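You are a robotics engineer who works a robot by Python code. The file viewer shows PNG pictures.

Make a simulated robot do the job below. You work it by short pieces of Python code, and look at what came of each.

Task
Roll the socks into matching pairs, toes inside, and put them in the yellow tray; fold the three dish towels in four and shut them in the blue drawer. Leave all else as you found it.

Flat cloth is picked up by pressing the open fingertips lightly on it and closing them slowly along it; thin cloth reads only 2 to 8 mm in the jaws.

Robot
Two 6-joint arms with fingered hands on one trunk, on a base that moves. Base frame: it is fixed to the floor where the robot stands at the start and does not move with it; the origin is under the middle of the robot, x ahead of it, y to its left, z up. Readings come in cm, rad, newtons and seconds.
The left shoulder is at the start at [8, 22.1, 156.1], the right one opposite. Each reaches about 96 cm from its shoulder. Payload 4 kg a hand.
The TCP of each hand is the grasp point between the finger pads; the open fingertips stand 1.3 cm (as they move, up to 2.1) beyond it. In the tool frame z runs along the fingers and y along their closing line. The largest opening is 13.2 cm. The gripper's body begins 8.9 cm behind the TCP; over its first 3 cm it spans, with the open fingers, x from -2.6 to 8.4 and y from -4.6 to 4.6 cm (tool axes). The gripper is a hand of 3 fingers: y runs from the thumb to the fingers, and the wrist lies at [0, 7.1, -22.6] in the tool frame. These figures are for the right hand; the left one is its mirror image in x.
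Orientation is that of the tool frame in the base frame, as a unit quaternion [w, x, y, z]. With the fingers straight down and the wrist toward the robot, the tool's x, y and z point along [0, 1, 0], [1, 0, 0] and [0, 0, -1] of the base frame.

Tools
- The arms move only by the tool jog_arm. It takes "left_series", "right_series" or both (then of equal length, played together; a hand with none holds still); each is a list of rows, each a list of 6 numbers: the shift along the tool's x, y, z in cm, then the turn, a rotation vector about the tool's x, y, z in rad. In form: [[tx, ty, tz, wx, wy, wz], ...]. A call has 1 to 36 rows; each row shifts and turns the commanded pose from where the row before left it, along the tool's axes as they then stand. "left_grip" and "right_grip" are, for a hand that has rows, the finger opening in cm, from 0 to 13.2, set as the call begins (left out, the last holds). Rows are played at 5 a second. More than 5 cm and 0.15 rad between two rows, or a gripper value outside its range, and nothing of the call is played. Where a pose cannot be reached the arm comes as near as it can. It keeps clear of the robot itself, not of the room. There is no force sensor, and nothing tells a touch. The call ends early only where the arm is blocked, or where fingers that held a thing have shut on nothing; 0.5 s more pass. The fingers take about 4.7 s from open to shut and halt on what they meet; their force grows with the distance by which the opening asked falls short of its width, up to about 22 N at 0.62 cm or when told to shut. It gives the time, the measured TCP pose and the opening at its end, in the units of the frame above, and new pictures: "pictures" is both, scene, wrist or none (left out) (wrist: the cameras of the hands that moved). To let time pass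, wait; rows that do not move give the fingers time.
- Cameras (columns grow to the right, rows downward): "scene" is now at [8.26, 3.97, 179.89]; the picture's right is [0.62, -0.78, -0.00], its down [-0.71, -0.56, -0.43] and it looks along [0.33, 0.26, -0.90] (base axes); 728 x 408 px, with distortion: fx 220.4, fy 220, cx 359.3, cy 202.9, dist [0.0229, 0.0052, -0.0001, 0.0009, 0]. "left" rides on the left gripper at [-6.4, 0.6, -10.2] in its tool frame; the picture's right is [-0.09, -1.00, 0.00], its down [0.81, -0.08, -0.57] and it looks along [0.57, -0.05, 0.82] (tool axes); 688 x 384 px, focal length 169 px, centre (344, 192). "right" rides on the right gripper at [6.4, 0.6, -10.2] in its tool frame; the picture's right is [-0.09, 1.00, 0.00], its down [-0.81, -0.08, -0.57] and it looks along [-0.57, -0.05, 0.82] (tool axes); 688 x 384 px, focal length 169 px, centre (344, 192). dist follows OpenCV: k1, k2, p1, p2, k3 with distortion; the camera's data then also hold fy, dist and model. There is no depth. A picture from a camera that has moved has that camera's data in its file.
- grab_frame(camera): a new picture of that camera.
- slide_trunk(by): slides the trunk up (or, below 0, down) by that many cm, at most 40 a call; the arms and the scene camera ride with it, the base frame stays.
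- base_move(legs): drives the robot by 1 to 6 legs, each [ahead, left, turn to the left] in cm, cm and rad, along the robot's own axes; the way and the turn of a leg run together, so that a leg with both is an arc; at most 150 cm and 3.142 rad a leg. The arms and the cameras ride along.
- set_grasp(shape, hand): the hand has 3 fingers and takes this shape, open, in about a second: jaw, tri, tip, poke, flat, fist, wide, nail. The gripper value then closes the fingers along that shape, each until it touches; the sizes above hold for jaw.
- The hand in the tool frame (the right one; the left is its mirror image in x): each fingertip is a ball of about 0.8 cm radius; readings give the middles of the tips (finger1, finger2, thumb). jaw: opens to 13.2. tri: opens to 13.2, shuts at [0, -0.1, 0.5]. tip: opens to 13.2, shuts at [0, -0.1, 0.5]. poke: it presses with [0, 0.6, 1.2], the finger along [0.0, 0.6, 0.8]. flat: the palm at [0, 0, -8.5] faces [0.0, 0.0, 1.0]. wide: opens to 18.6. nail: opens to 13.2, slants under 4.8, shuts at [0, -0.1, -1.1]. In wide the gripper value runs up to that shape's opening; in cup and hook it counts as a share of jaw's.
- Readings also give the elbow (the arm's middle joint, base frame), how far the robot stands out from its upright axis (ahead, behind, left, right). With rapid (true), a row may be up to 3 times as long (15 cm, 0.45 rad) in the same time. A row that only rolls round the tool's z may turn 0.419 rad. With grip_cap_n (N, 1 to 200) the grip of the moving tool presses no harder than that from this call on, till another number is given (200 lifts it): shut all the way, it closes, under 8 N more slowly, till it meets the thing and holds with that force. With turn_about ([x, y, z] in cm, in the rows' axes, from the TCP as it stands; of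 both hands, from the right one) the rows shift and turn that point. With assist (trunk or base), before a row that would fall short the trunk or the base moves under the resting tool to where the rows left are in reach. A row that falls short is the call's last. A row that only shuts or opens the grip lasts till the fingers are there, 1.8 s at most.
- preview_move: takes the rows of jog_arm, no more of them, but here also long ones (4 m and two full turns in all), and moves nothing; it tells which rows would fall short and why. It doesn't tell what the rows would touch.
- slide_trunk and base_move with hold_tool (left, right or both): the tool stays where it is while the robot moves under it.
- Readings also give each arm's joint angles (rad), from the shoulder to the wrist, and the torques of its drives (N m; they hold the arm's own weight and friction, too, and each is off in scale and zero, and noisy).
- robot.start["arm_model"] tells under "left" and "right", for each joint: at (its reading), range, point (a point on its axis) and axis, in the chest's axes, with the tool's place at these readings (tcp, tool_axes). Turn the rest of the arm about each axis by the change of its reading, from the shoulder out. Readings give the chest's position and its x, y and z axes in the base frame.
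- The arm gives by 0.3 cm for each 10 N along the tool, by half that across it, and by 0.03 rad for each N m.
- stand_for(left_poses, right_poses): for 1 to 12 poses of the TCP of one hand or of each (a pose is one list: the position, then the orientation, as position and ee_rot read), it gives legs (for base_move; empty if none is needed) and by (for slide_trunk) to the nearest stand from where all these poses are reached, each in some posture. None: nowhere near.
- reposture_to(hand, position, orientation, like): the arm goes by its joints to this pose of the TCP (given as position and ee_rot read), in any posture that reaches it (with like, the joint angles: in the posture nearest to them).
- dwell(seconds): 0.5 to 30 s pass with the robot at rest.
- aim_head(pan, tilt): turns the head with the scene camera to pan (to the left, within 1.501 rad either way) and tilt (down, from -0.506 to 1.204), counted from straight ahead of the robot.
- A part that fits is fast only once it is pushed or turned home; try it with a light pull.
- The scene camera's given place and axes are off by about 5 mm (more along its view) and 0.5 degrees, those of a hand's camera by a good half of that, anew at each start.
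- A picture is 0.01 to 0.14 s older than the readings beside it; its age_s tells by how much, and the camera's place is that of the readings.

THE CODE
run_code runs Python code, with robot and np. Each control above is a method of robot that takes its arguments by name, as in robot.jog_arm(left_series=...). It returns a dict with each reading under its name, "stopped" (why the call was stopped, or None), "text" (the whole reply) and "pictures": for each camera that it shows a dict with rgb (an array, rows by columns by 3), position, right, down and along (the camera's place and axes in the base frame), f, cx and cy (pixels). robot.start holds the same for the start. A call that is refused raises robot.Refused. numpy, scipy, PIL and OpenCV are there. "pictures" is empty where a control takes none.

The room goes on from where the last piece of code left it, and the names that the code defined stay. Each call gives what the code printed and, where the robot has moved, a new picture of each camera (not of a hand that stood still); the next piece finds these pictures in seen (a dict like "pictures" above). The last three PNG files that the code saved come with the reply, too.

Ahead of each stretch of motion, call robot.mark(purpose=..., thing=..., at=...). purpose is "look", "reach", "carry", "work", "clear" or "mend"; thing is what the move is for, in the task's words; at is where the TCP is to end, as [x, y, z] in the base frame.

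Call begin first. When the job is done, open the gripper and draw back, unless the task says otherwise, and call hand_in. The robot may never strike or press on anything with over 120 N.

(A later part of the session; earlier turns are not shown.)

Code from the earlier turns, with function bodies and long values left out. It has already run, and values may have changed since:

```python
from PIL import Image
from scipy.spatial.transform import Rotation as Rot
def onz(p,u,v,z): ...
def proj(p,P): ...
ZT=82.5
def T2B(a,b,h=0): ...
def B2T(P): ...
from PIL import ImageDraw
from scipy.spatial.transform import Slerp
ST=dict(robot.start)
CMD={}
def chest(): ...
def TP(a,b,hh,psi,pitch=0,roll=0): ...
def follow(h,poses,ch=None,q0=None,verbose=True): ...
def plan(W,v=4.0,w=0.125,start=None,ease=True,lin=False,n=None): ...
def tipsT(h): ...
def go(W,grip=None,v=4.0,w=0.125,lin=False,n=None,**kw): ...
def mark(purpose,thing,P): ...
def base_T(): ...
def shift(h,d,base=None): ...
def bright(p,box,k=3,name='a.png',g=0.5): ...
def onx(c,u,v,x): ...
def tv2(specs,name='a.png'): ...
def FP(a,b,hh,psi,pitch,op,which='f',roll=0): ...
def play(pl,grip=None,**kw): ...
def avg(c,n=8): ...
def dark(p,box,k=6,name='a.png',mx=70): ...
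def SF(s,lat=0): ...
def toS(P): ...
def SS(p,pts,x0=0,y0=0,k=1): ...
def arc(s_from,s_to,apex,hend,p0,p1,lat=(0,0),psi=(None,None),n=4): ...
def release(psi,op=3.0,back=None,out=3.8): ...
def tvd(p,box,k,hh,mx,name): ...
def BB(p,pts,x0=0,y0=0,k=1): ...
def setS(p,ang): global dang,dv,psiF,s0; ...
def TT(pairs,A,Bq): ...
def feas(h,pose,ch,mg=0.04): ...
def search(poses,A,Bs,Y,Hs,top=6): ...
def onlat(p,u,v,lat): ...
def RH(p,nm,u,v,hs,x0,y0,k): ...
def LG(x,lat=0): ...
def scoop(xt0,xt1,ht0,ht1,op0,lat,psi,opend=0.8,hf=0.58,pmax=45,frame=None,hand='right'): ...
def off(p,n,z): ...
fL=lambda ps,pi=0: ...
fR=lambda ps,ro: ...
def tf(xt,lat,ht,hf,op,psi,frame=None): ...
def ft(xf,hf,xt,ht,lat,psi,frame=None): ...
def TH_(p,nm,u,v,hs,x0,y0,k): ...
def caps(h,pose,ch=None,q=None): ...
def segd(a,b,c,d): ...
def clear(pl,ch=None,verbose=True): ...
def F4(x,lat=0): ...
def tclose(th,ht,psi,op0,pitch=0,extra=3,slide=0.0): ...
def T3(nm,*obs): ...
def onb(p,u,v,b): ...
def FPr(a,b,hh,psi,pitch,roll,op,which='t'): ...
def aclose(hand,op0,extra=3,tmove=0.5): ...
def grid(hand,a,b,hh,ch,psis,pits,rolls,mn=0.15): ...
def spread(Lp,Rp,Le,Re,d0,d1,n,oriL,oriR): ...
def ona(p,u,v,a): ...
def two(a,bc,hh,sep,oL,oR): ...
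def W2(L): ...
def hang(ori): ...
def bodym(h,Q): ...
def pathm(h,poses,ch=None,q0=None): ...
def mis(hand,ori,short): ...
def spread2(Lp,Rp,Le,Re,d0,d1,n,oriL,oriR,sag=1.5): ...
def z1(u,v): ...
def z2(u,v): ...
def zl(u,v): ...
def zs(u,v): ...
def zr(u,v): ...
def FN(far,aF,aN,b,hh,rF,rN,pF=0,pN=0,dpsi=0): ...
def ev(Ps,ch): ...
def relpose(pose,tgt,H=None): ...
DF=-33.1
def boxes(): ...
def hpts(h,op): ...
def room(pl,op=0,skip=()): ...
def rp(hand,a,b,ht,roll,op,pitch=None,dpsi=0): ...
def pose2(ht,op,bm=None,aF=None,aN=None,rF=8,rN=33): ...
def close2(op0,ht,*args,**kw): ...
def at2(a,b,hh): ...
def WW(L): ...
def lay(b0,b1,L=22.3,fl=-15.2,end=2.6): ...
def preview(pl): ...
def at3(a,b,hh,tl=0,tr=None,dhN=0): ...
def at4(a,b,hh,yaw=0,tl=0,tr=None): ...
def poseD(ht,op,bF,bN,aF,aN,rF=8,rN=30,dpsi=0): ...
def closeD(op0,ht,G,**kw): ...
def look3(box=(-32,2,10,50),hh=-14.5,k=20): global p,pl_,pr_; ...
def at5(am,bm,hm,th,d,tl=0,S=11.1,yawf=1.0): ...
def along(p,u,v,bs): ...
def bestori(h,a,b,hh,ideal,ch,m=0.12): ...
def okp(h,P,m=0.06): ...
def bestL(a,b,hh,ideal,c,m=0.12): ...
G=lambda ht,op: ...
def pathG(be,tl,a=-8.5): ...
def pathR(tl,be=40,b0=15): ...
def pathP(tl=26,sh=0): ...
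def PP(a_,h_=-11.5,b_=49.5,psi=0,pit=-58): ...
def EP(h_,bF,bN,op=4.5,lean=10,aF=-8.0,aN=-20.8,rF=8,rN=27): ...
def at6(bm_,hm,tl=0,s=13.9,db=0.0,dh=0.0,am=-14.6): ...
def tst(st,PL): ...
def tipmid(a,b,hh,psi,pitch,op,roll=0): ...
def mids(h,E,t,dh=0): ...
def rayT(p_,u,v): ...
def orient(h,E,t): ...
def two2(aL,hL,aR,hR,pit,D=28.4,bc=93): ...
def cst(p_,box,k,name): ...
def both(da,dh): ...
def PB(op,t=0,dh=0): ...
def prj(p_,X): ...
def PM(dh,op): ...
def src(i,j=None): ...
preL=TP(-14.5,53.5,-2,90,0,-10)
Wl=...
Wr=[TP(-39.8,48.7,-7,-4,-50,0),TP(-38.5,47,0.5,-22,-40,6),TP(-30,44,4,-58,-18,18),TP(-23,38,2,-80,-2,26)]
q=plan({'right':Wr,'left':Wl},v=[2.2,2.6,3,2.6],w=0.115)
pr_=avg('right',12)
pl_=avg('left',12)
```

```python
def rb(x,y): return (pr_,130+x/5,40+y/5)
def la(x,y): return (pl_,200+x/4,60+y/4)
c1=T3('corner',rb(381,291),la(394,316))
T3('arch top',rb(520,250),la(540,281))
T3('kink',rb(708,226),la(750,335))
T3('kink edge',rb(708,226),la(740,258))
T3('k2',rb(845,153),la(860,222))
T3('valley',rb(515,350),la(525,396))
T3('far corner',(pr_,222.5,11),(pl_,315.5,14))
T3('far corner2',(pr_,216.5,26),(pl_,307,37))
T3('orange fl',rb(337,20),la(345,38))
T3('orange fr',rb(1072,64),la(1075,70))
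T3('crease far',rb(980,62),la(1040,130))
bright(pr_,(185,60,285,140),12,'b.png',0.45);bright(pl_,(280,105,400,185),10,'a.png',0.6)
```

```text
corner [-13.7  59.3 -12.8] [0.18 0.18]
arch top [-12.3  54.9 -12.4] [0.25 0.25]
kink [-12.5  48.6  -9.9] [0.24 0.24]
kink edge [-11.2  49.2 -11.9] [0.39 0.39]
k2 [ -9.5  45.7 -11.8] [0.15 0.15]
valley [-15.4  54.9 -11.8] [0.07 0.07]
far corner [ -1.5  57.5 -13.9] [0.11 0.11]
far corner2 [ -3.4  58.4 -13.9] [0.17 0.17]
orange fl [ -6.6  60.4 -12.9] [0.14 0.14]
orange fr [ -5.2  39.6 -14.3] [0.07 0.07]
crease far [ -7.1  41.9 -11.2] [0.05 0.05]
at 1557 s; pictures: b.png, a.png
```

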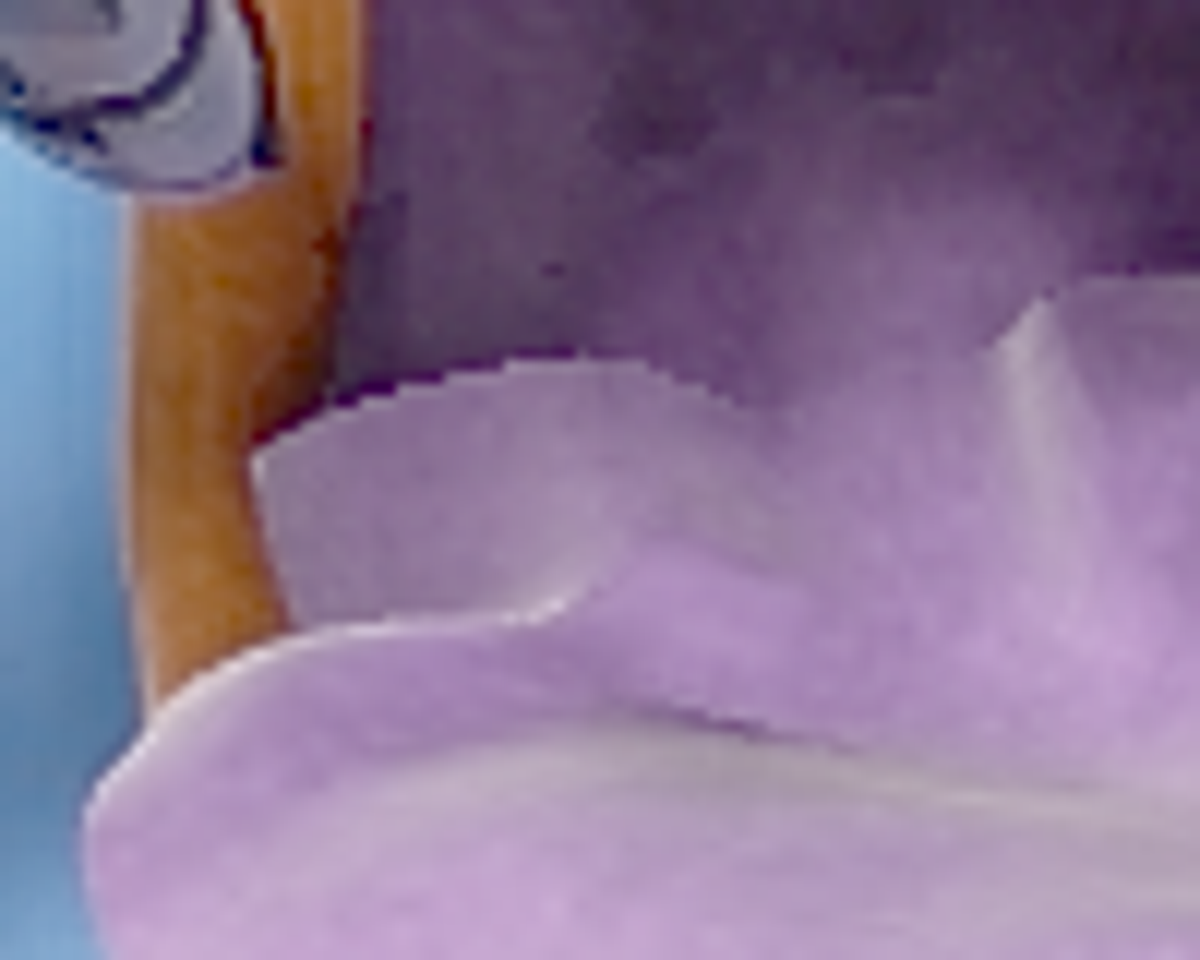

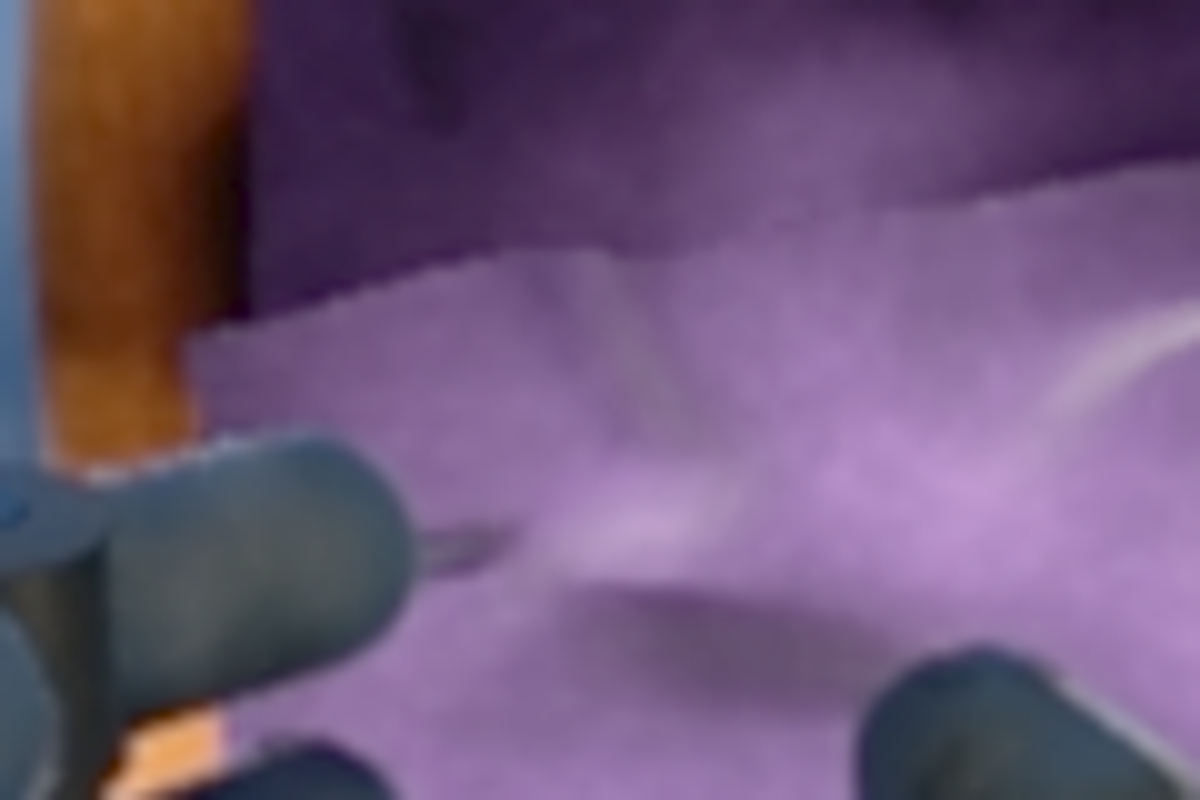

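```python
G=lambda ht,op,da=0: rp('left',-13.6+da,55.7,ht,10,op,dpsi=2)
q=plan({'left':[G(-8.5,3.4,1.3),G(-11.2,3.4,0.6),G(-12.25,3.4)]},v=[2,1.2,0.7]);print(pathm('left',q['left']),room(q,3.4),clear(q,verbose=False))
mark('mend','purple dish towel',G(-12.25,3.4))
play(q,grip={'left':3.4});print(tipsT('left'))
p0=avg('right',4);p1=avg('left',4)
bright(p0,(170,40,330,170),7,'b.png',0.45);bright(p1,(240,80,460,280),5,'a.png',0.55)
```

```text
(0.75, 2.6, 0.05) [('left', (2.1, 8, 'tip', 'floor'))] (np.float64(9.8), 0, 'wrist', 'cam')
left T [-13.75  55.81 -11.61] err [-0.05  0.08  0.07] rot 0.004 open 3.43 tips h [-11.88 -12.23 -12.12]
[[-12.6   58.37 -11.88]
 [-14.95  58.25 -12.23]
 [-13.57  53.28 -12.12]]
at 1559 s; pictures: scene, left, b.png, a.png
```

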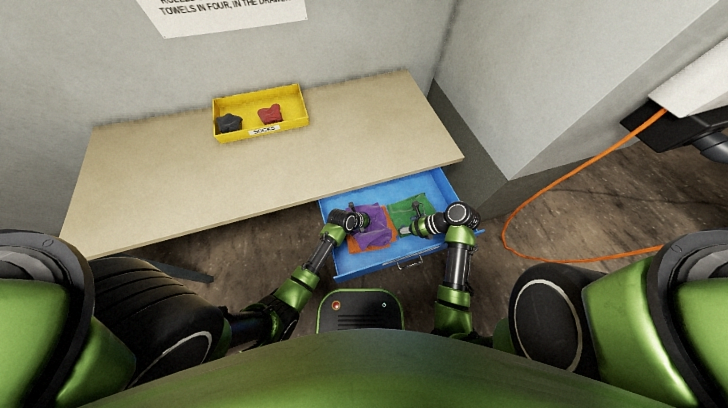

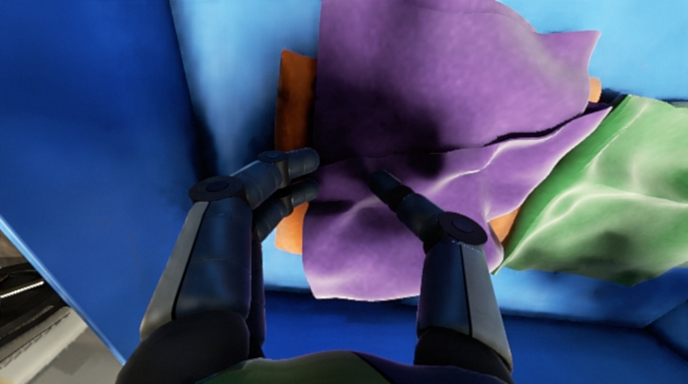

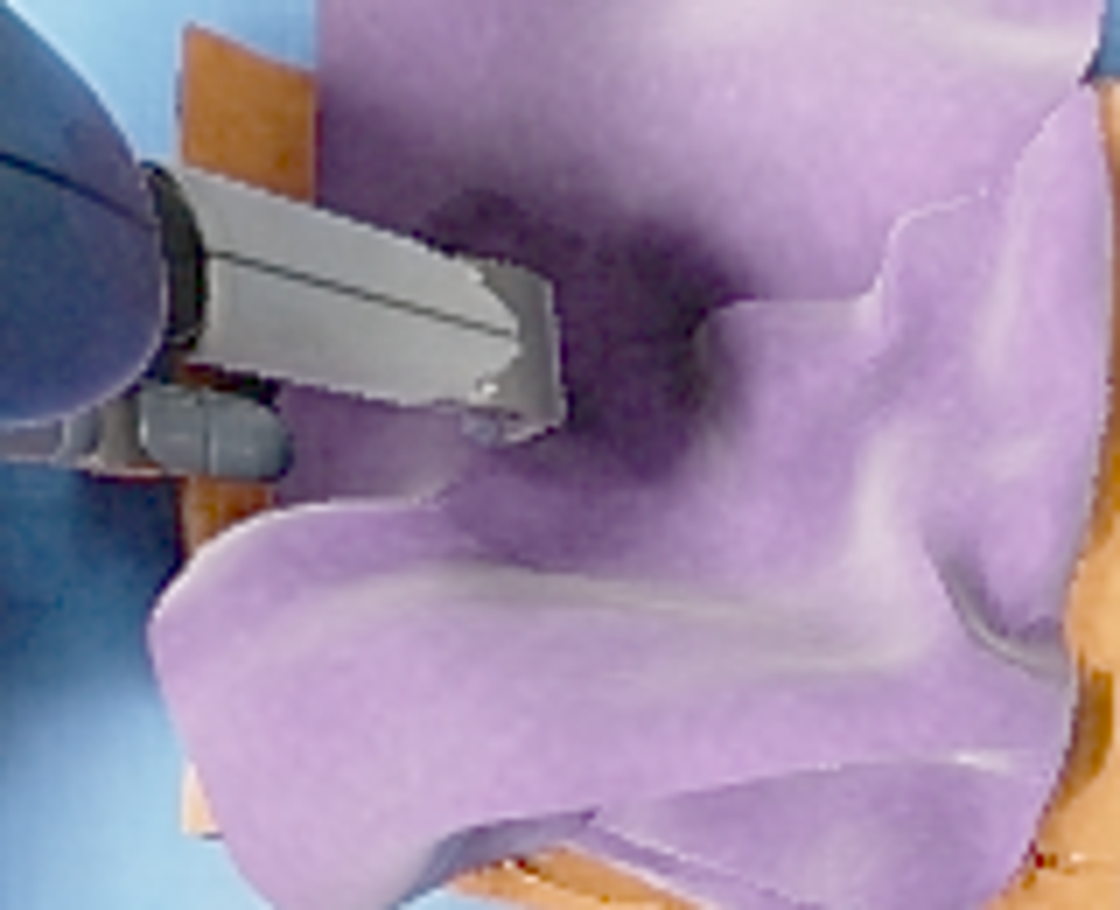

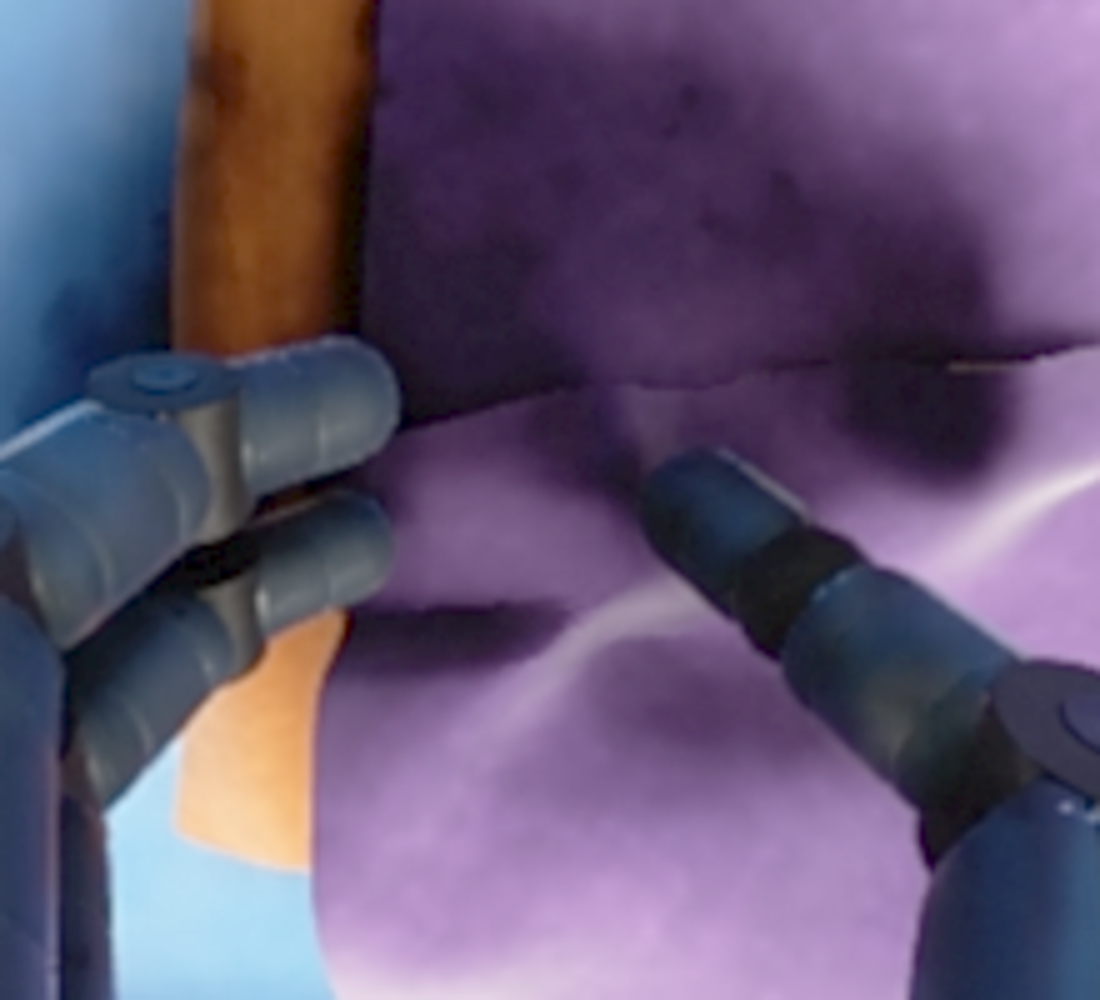

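```python
S=[G(-12.4,max(0,3.4-0.56*k)) for k in range(1,8)];S+=[S[-1]]*3
play({'left':S},grip={'left':0},grip_cap_n=14);print(ST['left_fingertips'])
p1=avg('left',3)
go({'left':[shift('left',[0,0,1.4]),shift('left',[-0.3,-0.2,4])]},v=[0.6,1.2])
p0=avg('right',4);p2=avg('left',4)
bright(p0,(150,10,350,190),6,'b.png',0.45);bright(p2,(240,60,460,280),5,'a.png',0.5);bright(p1,(270,110,430,250),5,'c.png',0.5)
```

```text
left T [-13.76  55.79 -11.77] err [-0.07  0.06  0.06] rot 0.004 open 0.0 tips h [-12.08 -12.53 -12.06]
[[-1.15, 0.14, 0.52], [1.16, 0.2, 0.58], [-0.08, -0.3, 0.3]]
left T [-14.07  55.59  -7.8 ] err [-0.08  0.07  0.03] rot 0.004 open 0.0 tips h [-8.23 -8.55 -8.27]
at 1566 s; pictures: scene, left, b.png, a.png, c.png
```

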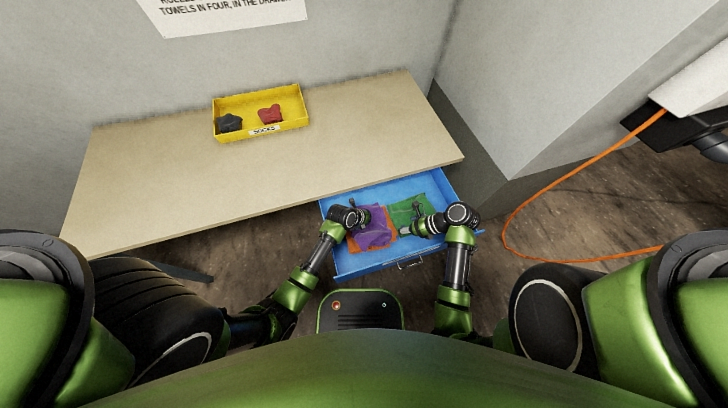

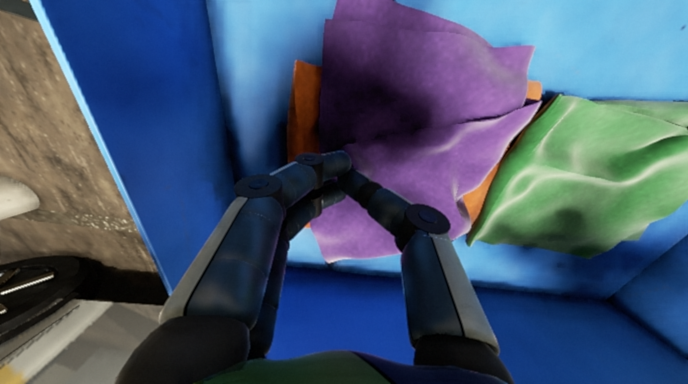

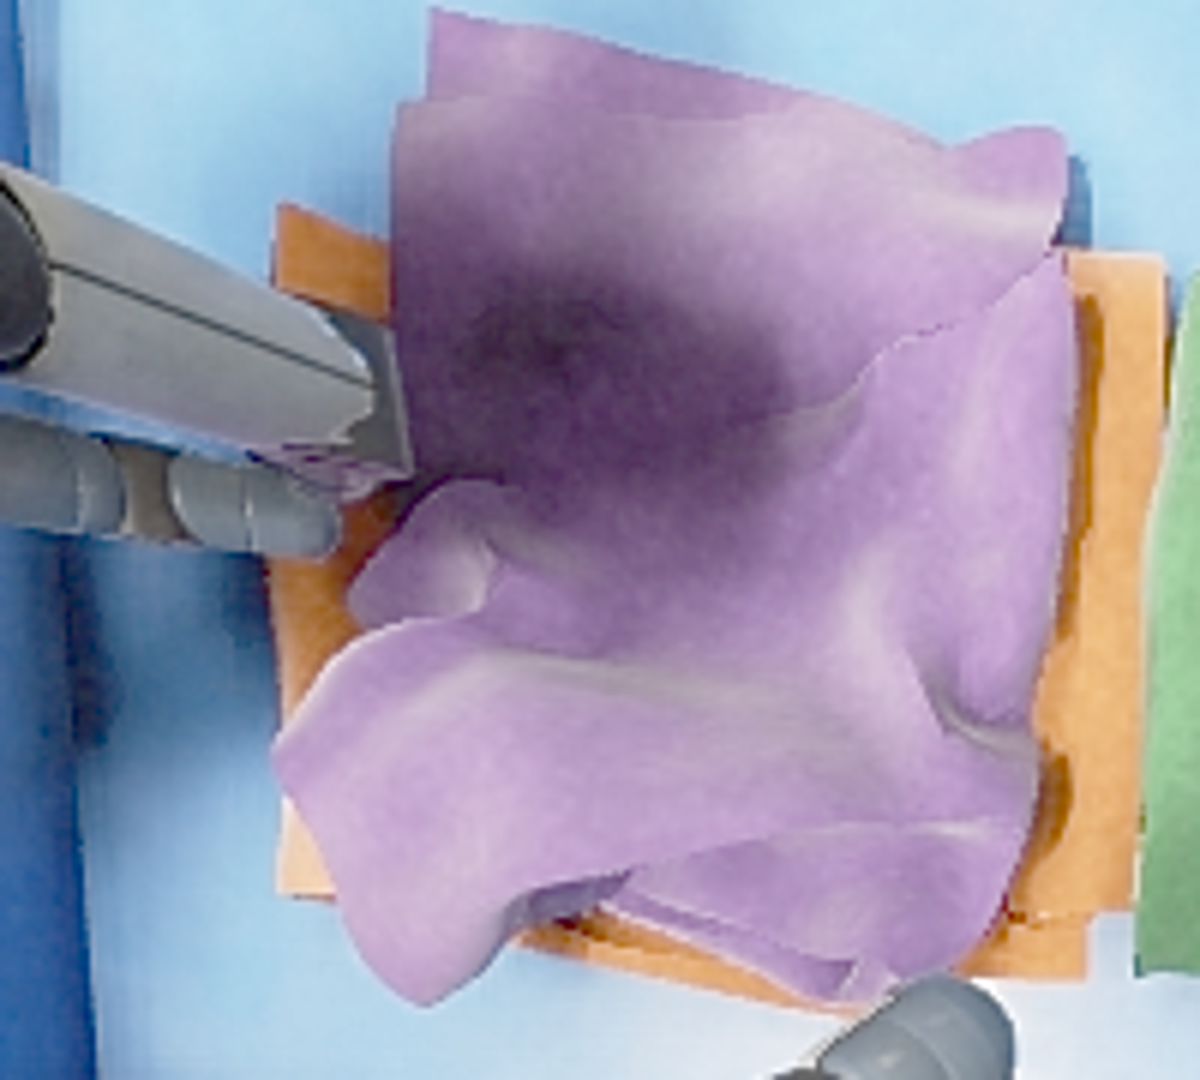

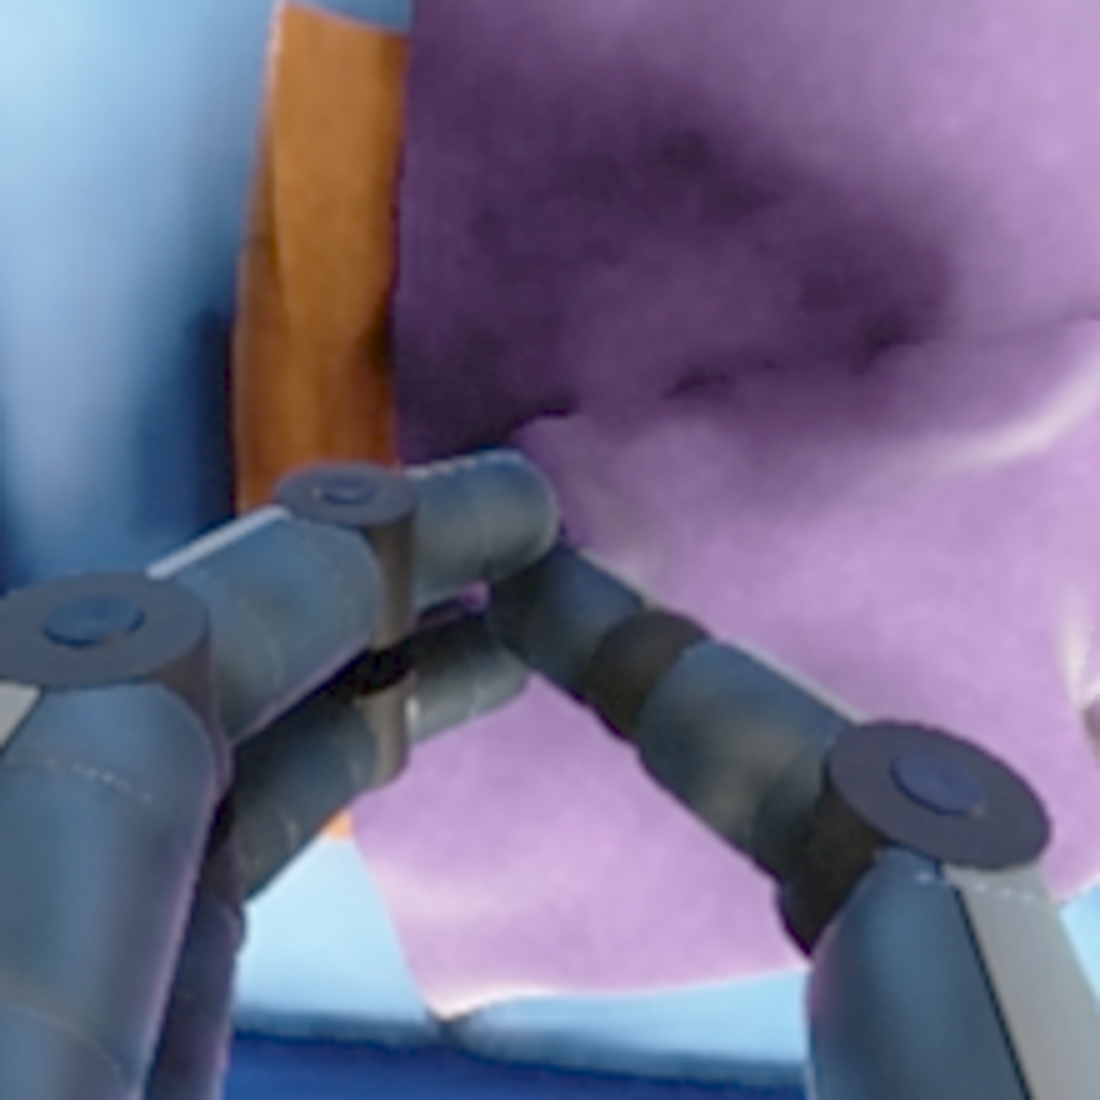

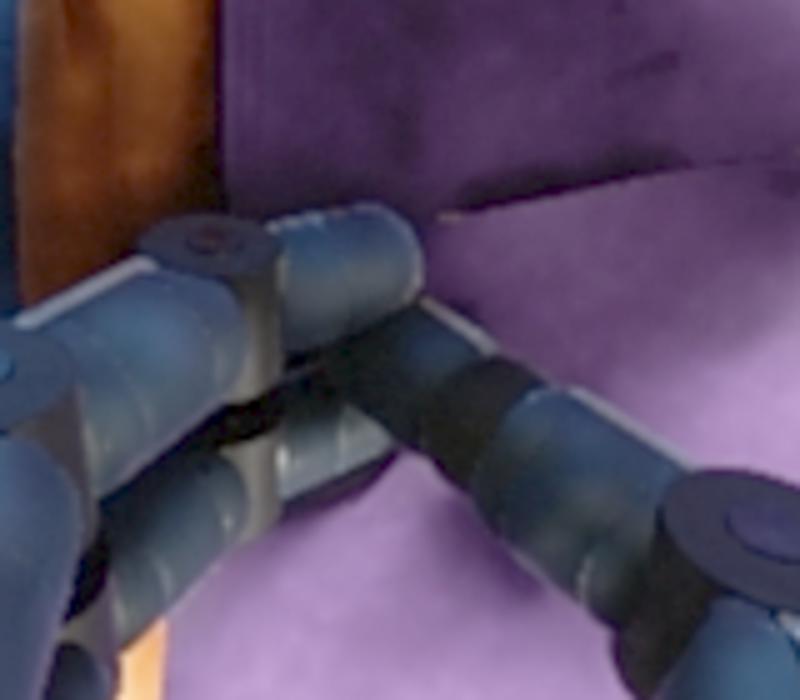

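```python
pr_=avg('right',14);pl_=avg('left',14)
bright(pr_,(190,65,270,135),14,'b.png',0.42);bright(pl_,(310,120,400,190),13,'a.png',0.45)
T3('hood top',(pr_,228.5,90),(pl_,349.5,143.5))
T3('hood right foot',(pr_,238,92),(pl_,361,147.5))
print(np.round(B2T(np.array(pl_['position'])),1),np.round(B2T(np.array(pr_['position'])),1))
for nm,(u,v) in dict(left=(208,110),top=(228,90),valley=(232,103),arch_edge=(216,114),archL=(196,135),nearcorner=(221,177)).items():
    print(nm,[B2T(onz(pr_,u,v,ZT+hh)).round(1).tolist() for hh in (-13,-12,-11,-10,-9)])
```

```text
hood top [-12.3  55.6 -12.4] [0.34 0.34]
hood right foot [-12.5  54.4 -12.6] [0.23 0.23]
[-9.5 55.9  3.3] [-21.6  38.   14. ]
left [[-15.4, 59.4, -13.0], [-15.6, 58.6, -12.0], [-15.9, 57.8, -11.0], [-16.1, 57.0, -10.0], [-16.3, 56.2, -9.0]]
top [[-12.3, 56.3, -13.0], [-12.7, 55.6, -12.0], [-13.0, 54.9, -11.0], [-13.4, 54.2, -10.0], [-13.7, 53.6, -9.0]]
valley [[-14.1, 55.7, -13.0], [-14.4, 55.1, -12.0], [-14.7, 54.4, -11.0], [-14.9, 53.7, -10.0], [-15.2, 53.1, -9.0]]
arch_edge [[-15.9, 58.2, -13.0], [-16.1, 57.4, -12.0], [-16.3, 56.7, -11.0], [-16.5, 55.9, -10.0], [-16.7, 55.2, -9.0]]
archL [[-19.2, 61.3, -13.0], [-19.3, 60.5, -12.0], [-19.4, 59.6, -11.0], [-19.5, 58.7, -10.0], [-19.6, 57.9, -9.0]]
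nearcorner [[-25.4, 57.6, -13.0], [-25.2, 56.9, -12.0], [-25.1, 56.2, -11.0], [-24.9, 55.5, -10.0], [-24.8, 54.7, -9.0]]
at 1578 s; pictures: b.png, a.png
```

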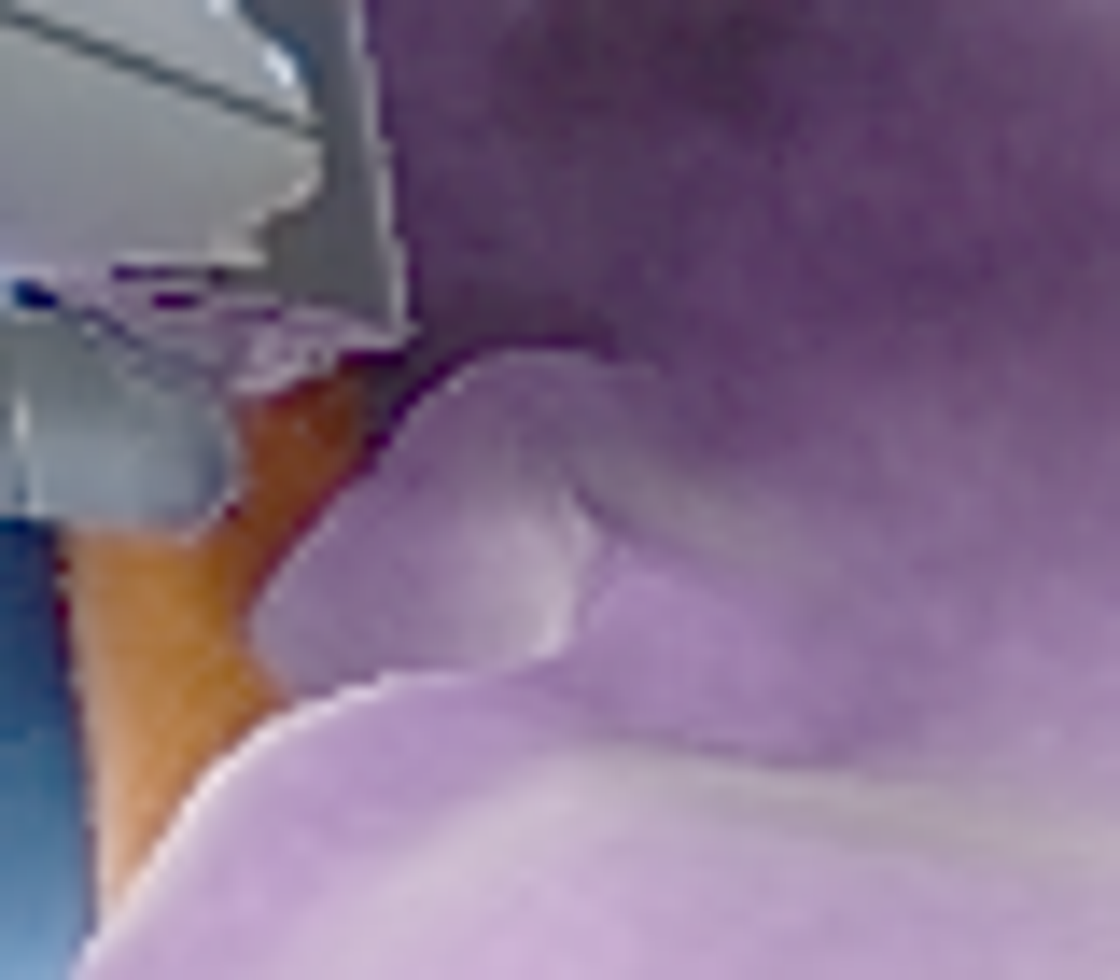

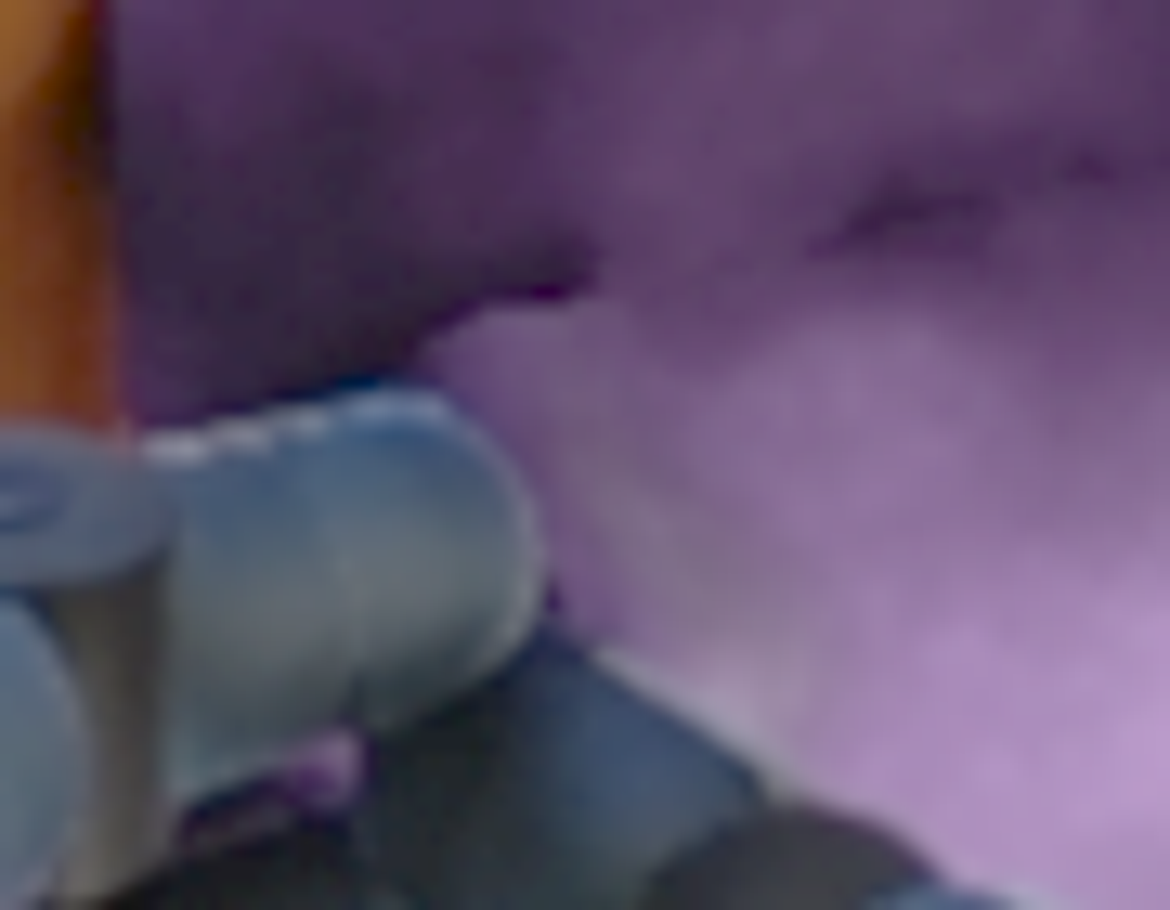

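```python
ps=avg('scene',12)
def epi(pa,pts,pb,box,k,name,hs=(-13,-12,-11,-10,-9,-8),g=0.5):
    im=(255*(pb['rgb']/255.)**g).astype(np.uint8);im=Image.fromarray(im).crop(box);im=im.resize((im.width*k,im.height*k),Image.BICUBIC);d=ImageDraw.Draw(im)
    for j,(u,v) in enumerate(pts):
        for hh in hs:
            x,y,_=proj(pb,onz(pa,u,v,ZT+hh))[0];x=(x-box[0])*k;y=(y-box[1])*k
            d.ellipse([x-2,y-2,x+2,y+2],fill=(255,255,0));d.text((x+2,y-12),f'{hh:g}',fill=(0,255,255))
    im.save(name)
epi(pr_,[(208,110),(208,116),(196,135),(203,152),(221,177)],pl_,(280,160,400,275),10,'a.png')
bright(pr_,(180,80,300,190),9,'b.png',0.6)
epi(pr_,[(208,110),(208,116),(196,135),(203,152),(221,177)],ps,(340,215,380,258),24,'c.png',g=0.7)
```

```text
at 1583 s; pictures: a.png, b.png, c.png
```

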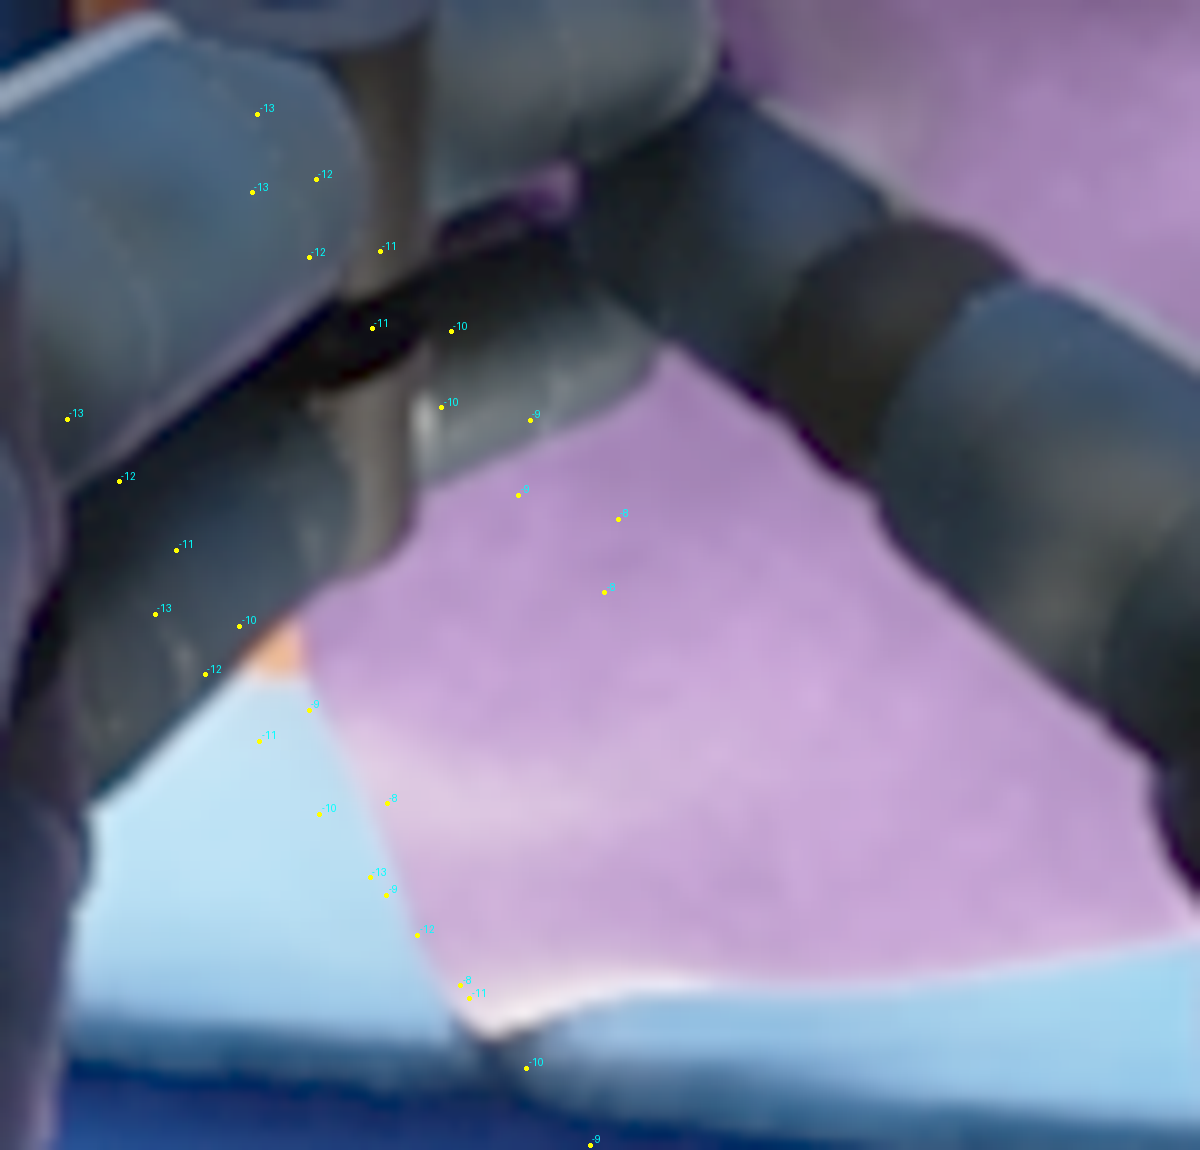

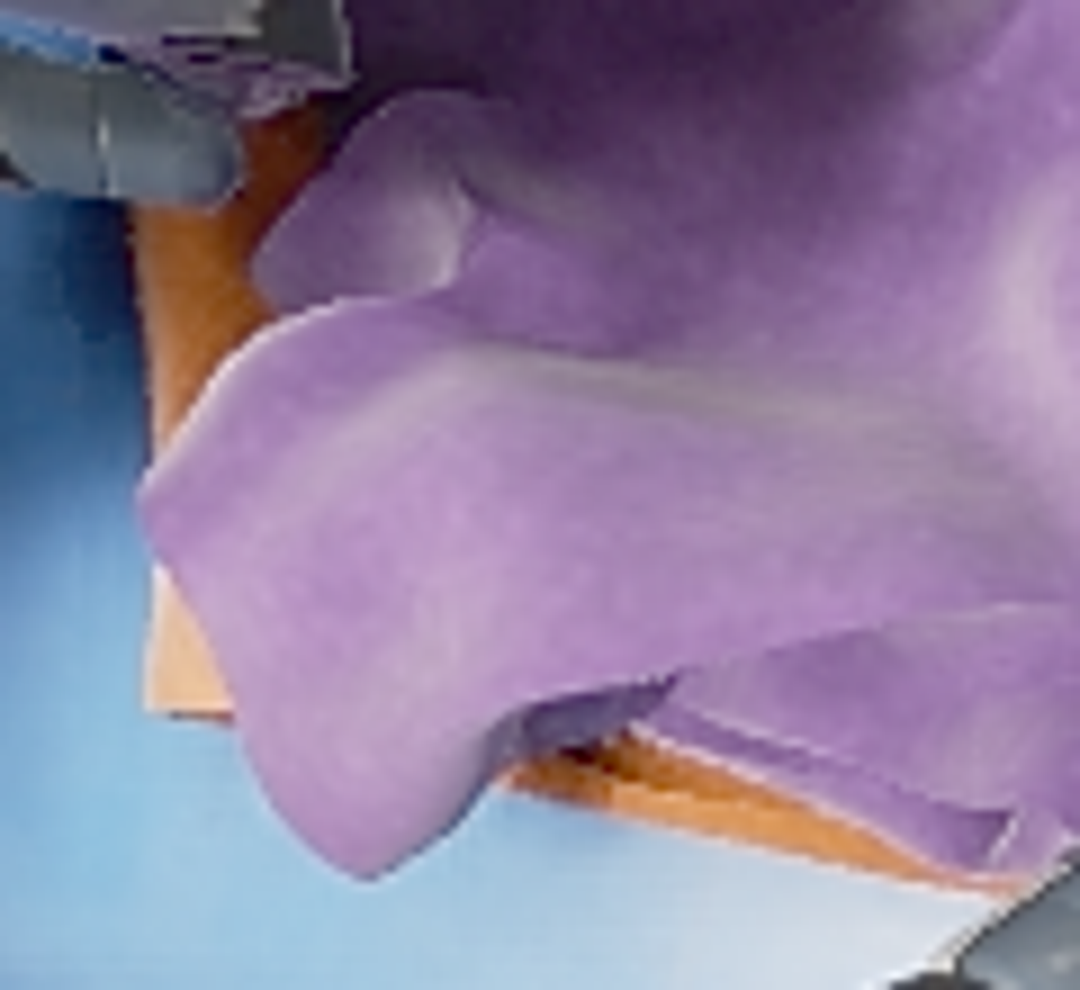

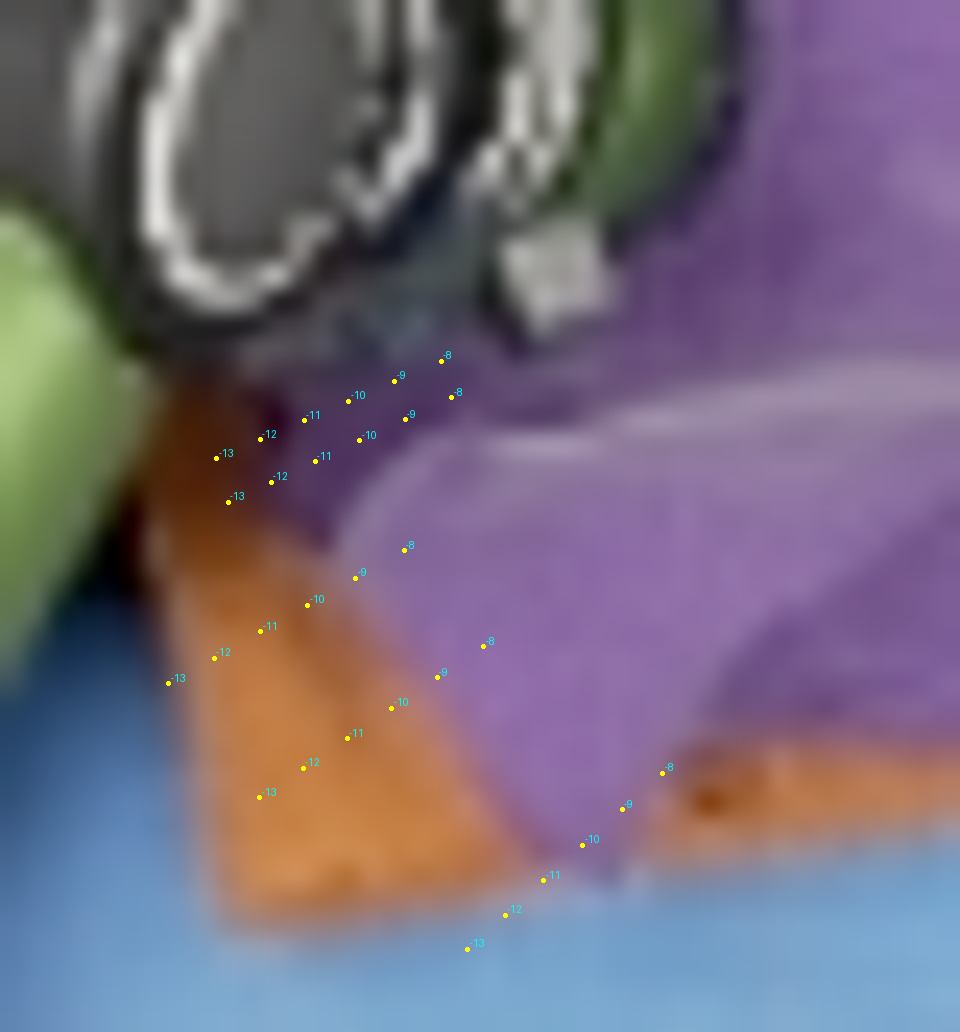

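```python
ch=chest()
for psi in (20,30,40,50):
    print(psi,[(pit,ro,round(float(feas('left',tipmid(-19,56.3,-11.2,psi,pit,5,ro),ch)),2)) for pit in (0,-10) for ro in (0,-12)])
for psi,pit in ((30,0),(30,-8)):
    W=[tipmid(-16.5,56.2,-5.0,62,pit/2,5,-5),tipmid(-18.7,56.4,-6.3,psi,pit,5),tipmid(-18.8,56.4,-11.1,psi,pit,5)]
    q=plan({'left':W},v=[1.6,1.6,1.1],w=0.13);print(len(q['left']),pathm('left',q['left']),clear(q,verbose=False),room(q,5))
```

```text
20 [(0, 0, 0.2), (0, -12, 0.31), (-10, 0, 0.29), (-10, -12, 0.29)]
30 [(0, 0, 0.3), (0, -12, 0.27), (-10, 0, 0.37), (-10, -12, 0.32)]
40 [(0, 0, 0.4), (0, -12, 0.32), (-10, 0, 0.46), (-10, -12, 0.36)]
50 [(0, 0, 0.45), (0, -12, 0.37), (-10, 0, 0.45), (-10, -12, 0.38)]
14 (0.18, 2.8, 0.13) (np.float64(10.8), 9, 'cam', 'fing') [('left', (3.3, 13, 'tip', 'floor'))]
14 (0.23, 2.7, 0.12) (np.float64(9.4), 9, 'cam', 'fing') [('left', (2.9, 13, 'tip', 'floor'))]
at 1583 s; pictures: none, as the robot has not moved
```

```python
cx,cy=-18.6,56.0
W=[tipmid(-16.5,56.2,-5.0,62,0,5,-5),tipmid(cx,cy,-6.3,30,0,5),tipmid(cx,cy,-11.0,30,0,5)]
q=plan({'left':W},v=[1.6,1.6,1.1],w=0.13)
mark('mend','purple dish towel',W[-1])
play(q,grip={'left':5});print(tipsT('left'))
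p1=avg('left',3);p0=avg('right',3)
bright(p0,(150,30,330,190),6,'b.png',0.45);bright(p1,(220,40,480,280),4,'a.png',0.5)
```

```text
left T [-18.55  56.1  -10.46] err [0.02 0.07 0.07] rot 0.002 open 4.91 tips h [-11.17 -11.1  -10.83]
[[-15.09  56.67 -11.17]
 [-16.31  58.79 -11.1 ]
 [-21.46  54.47 -10.83]]
at 1587 s; pictures: scene, left, b.png, a.png
```

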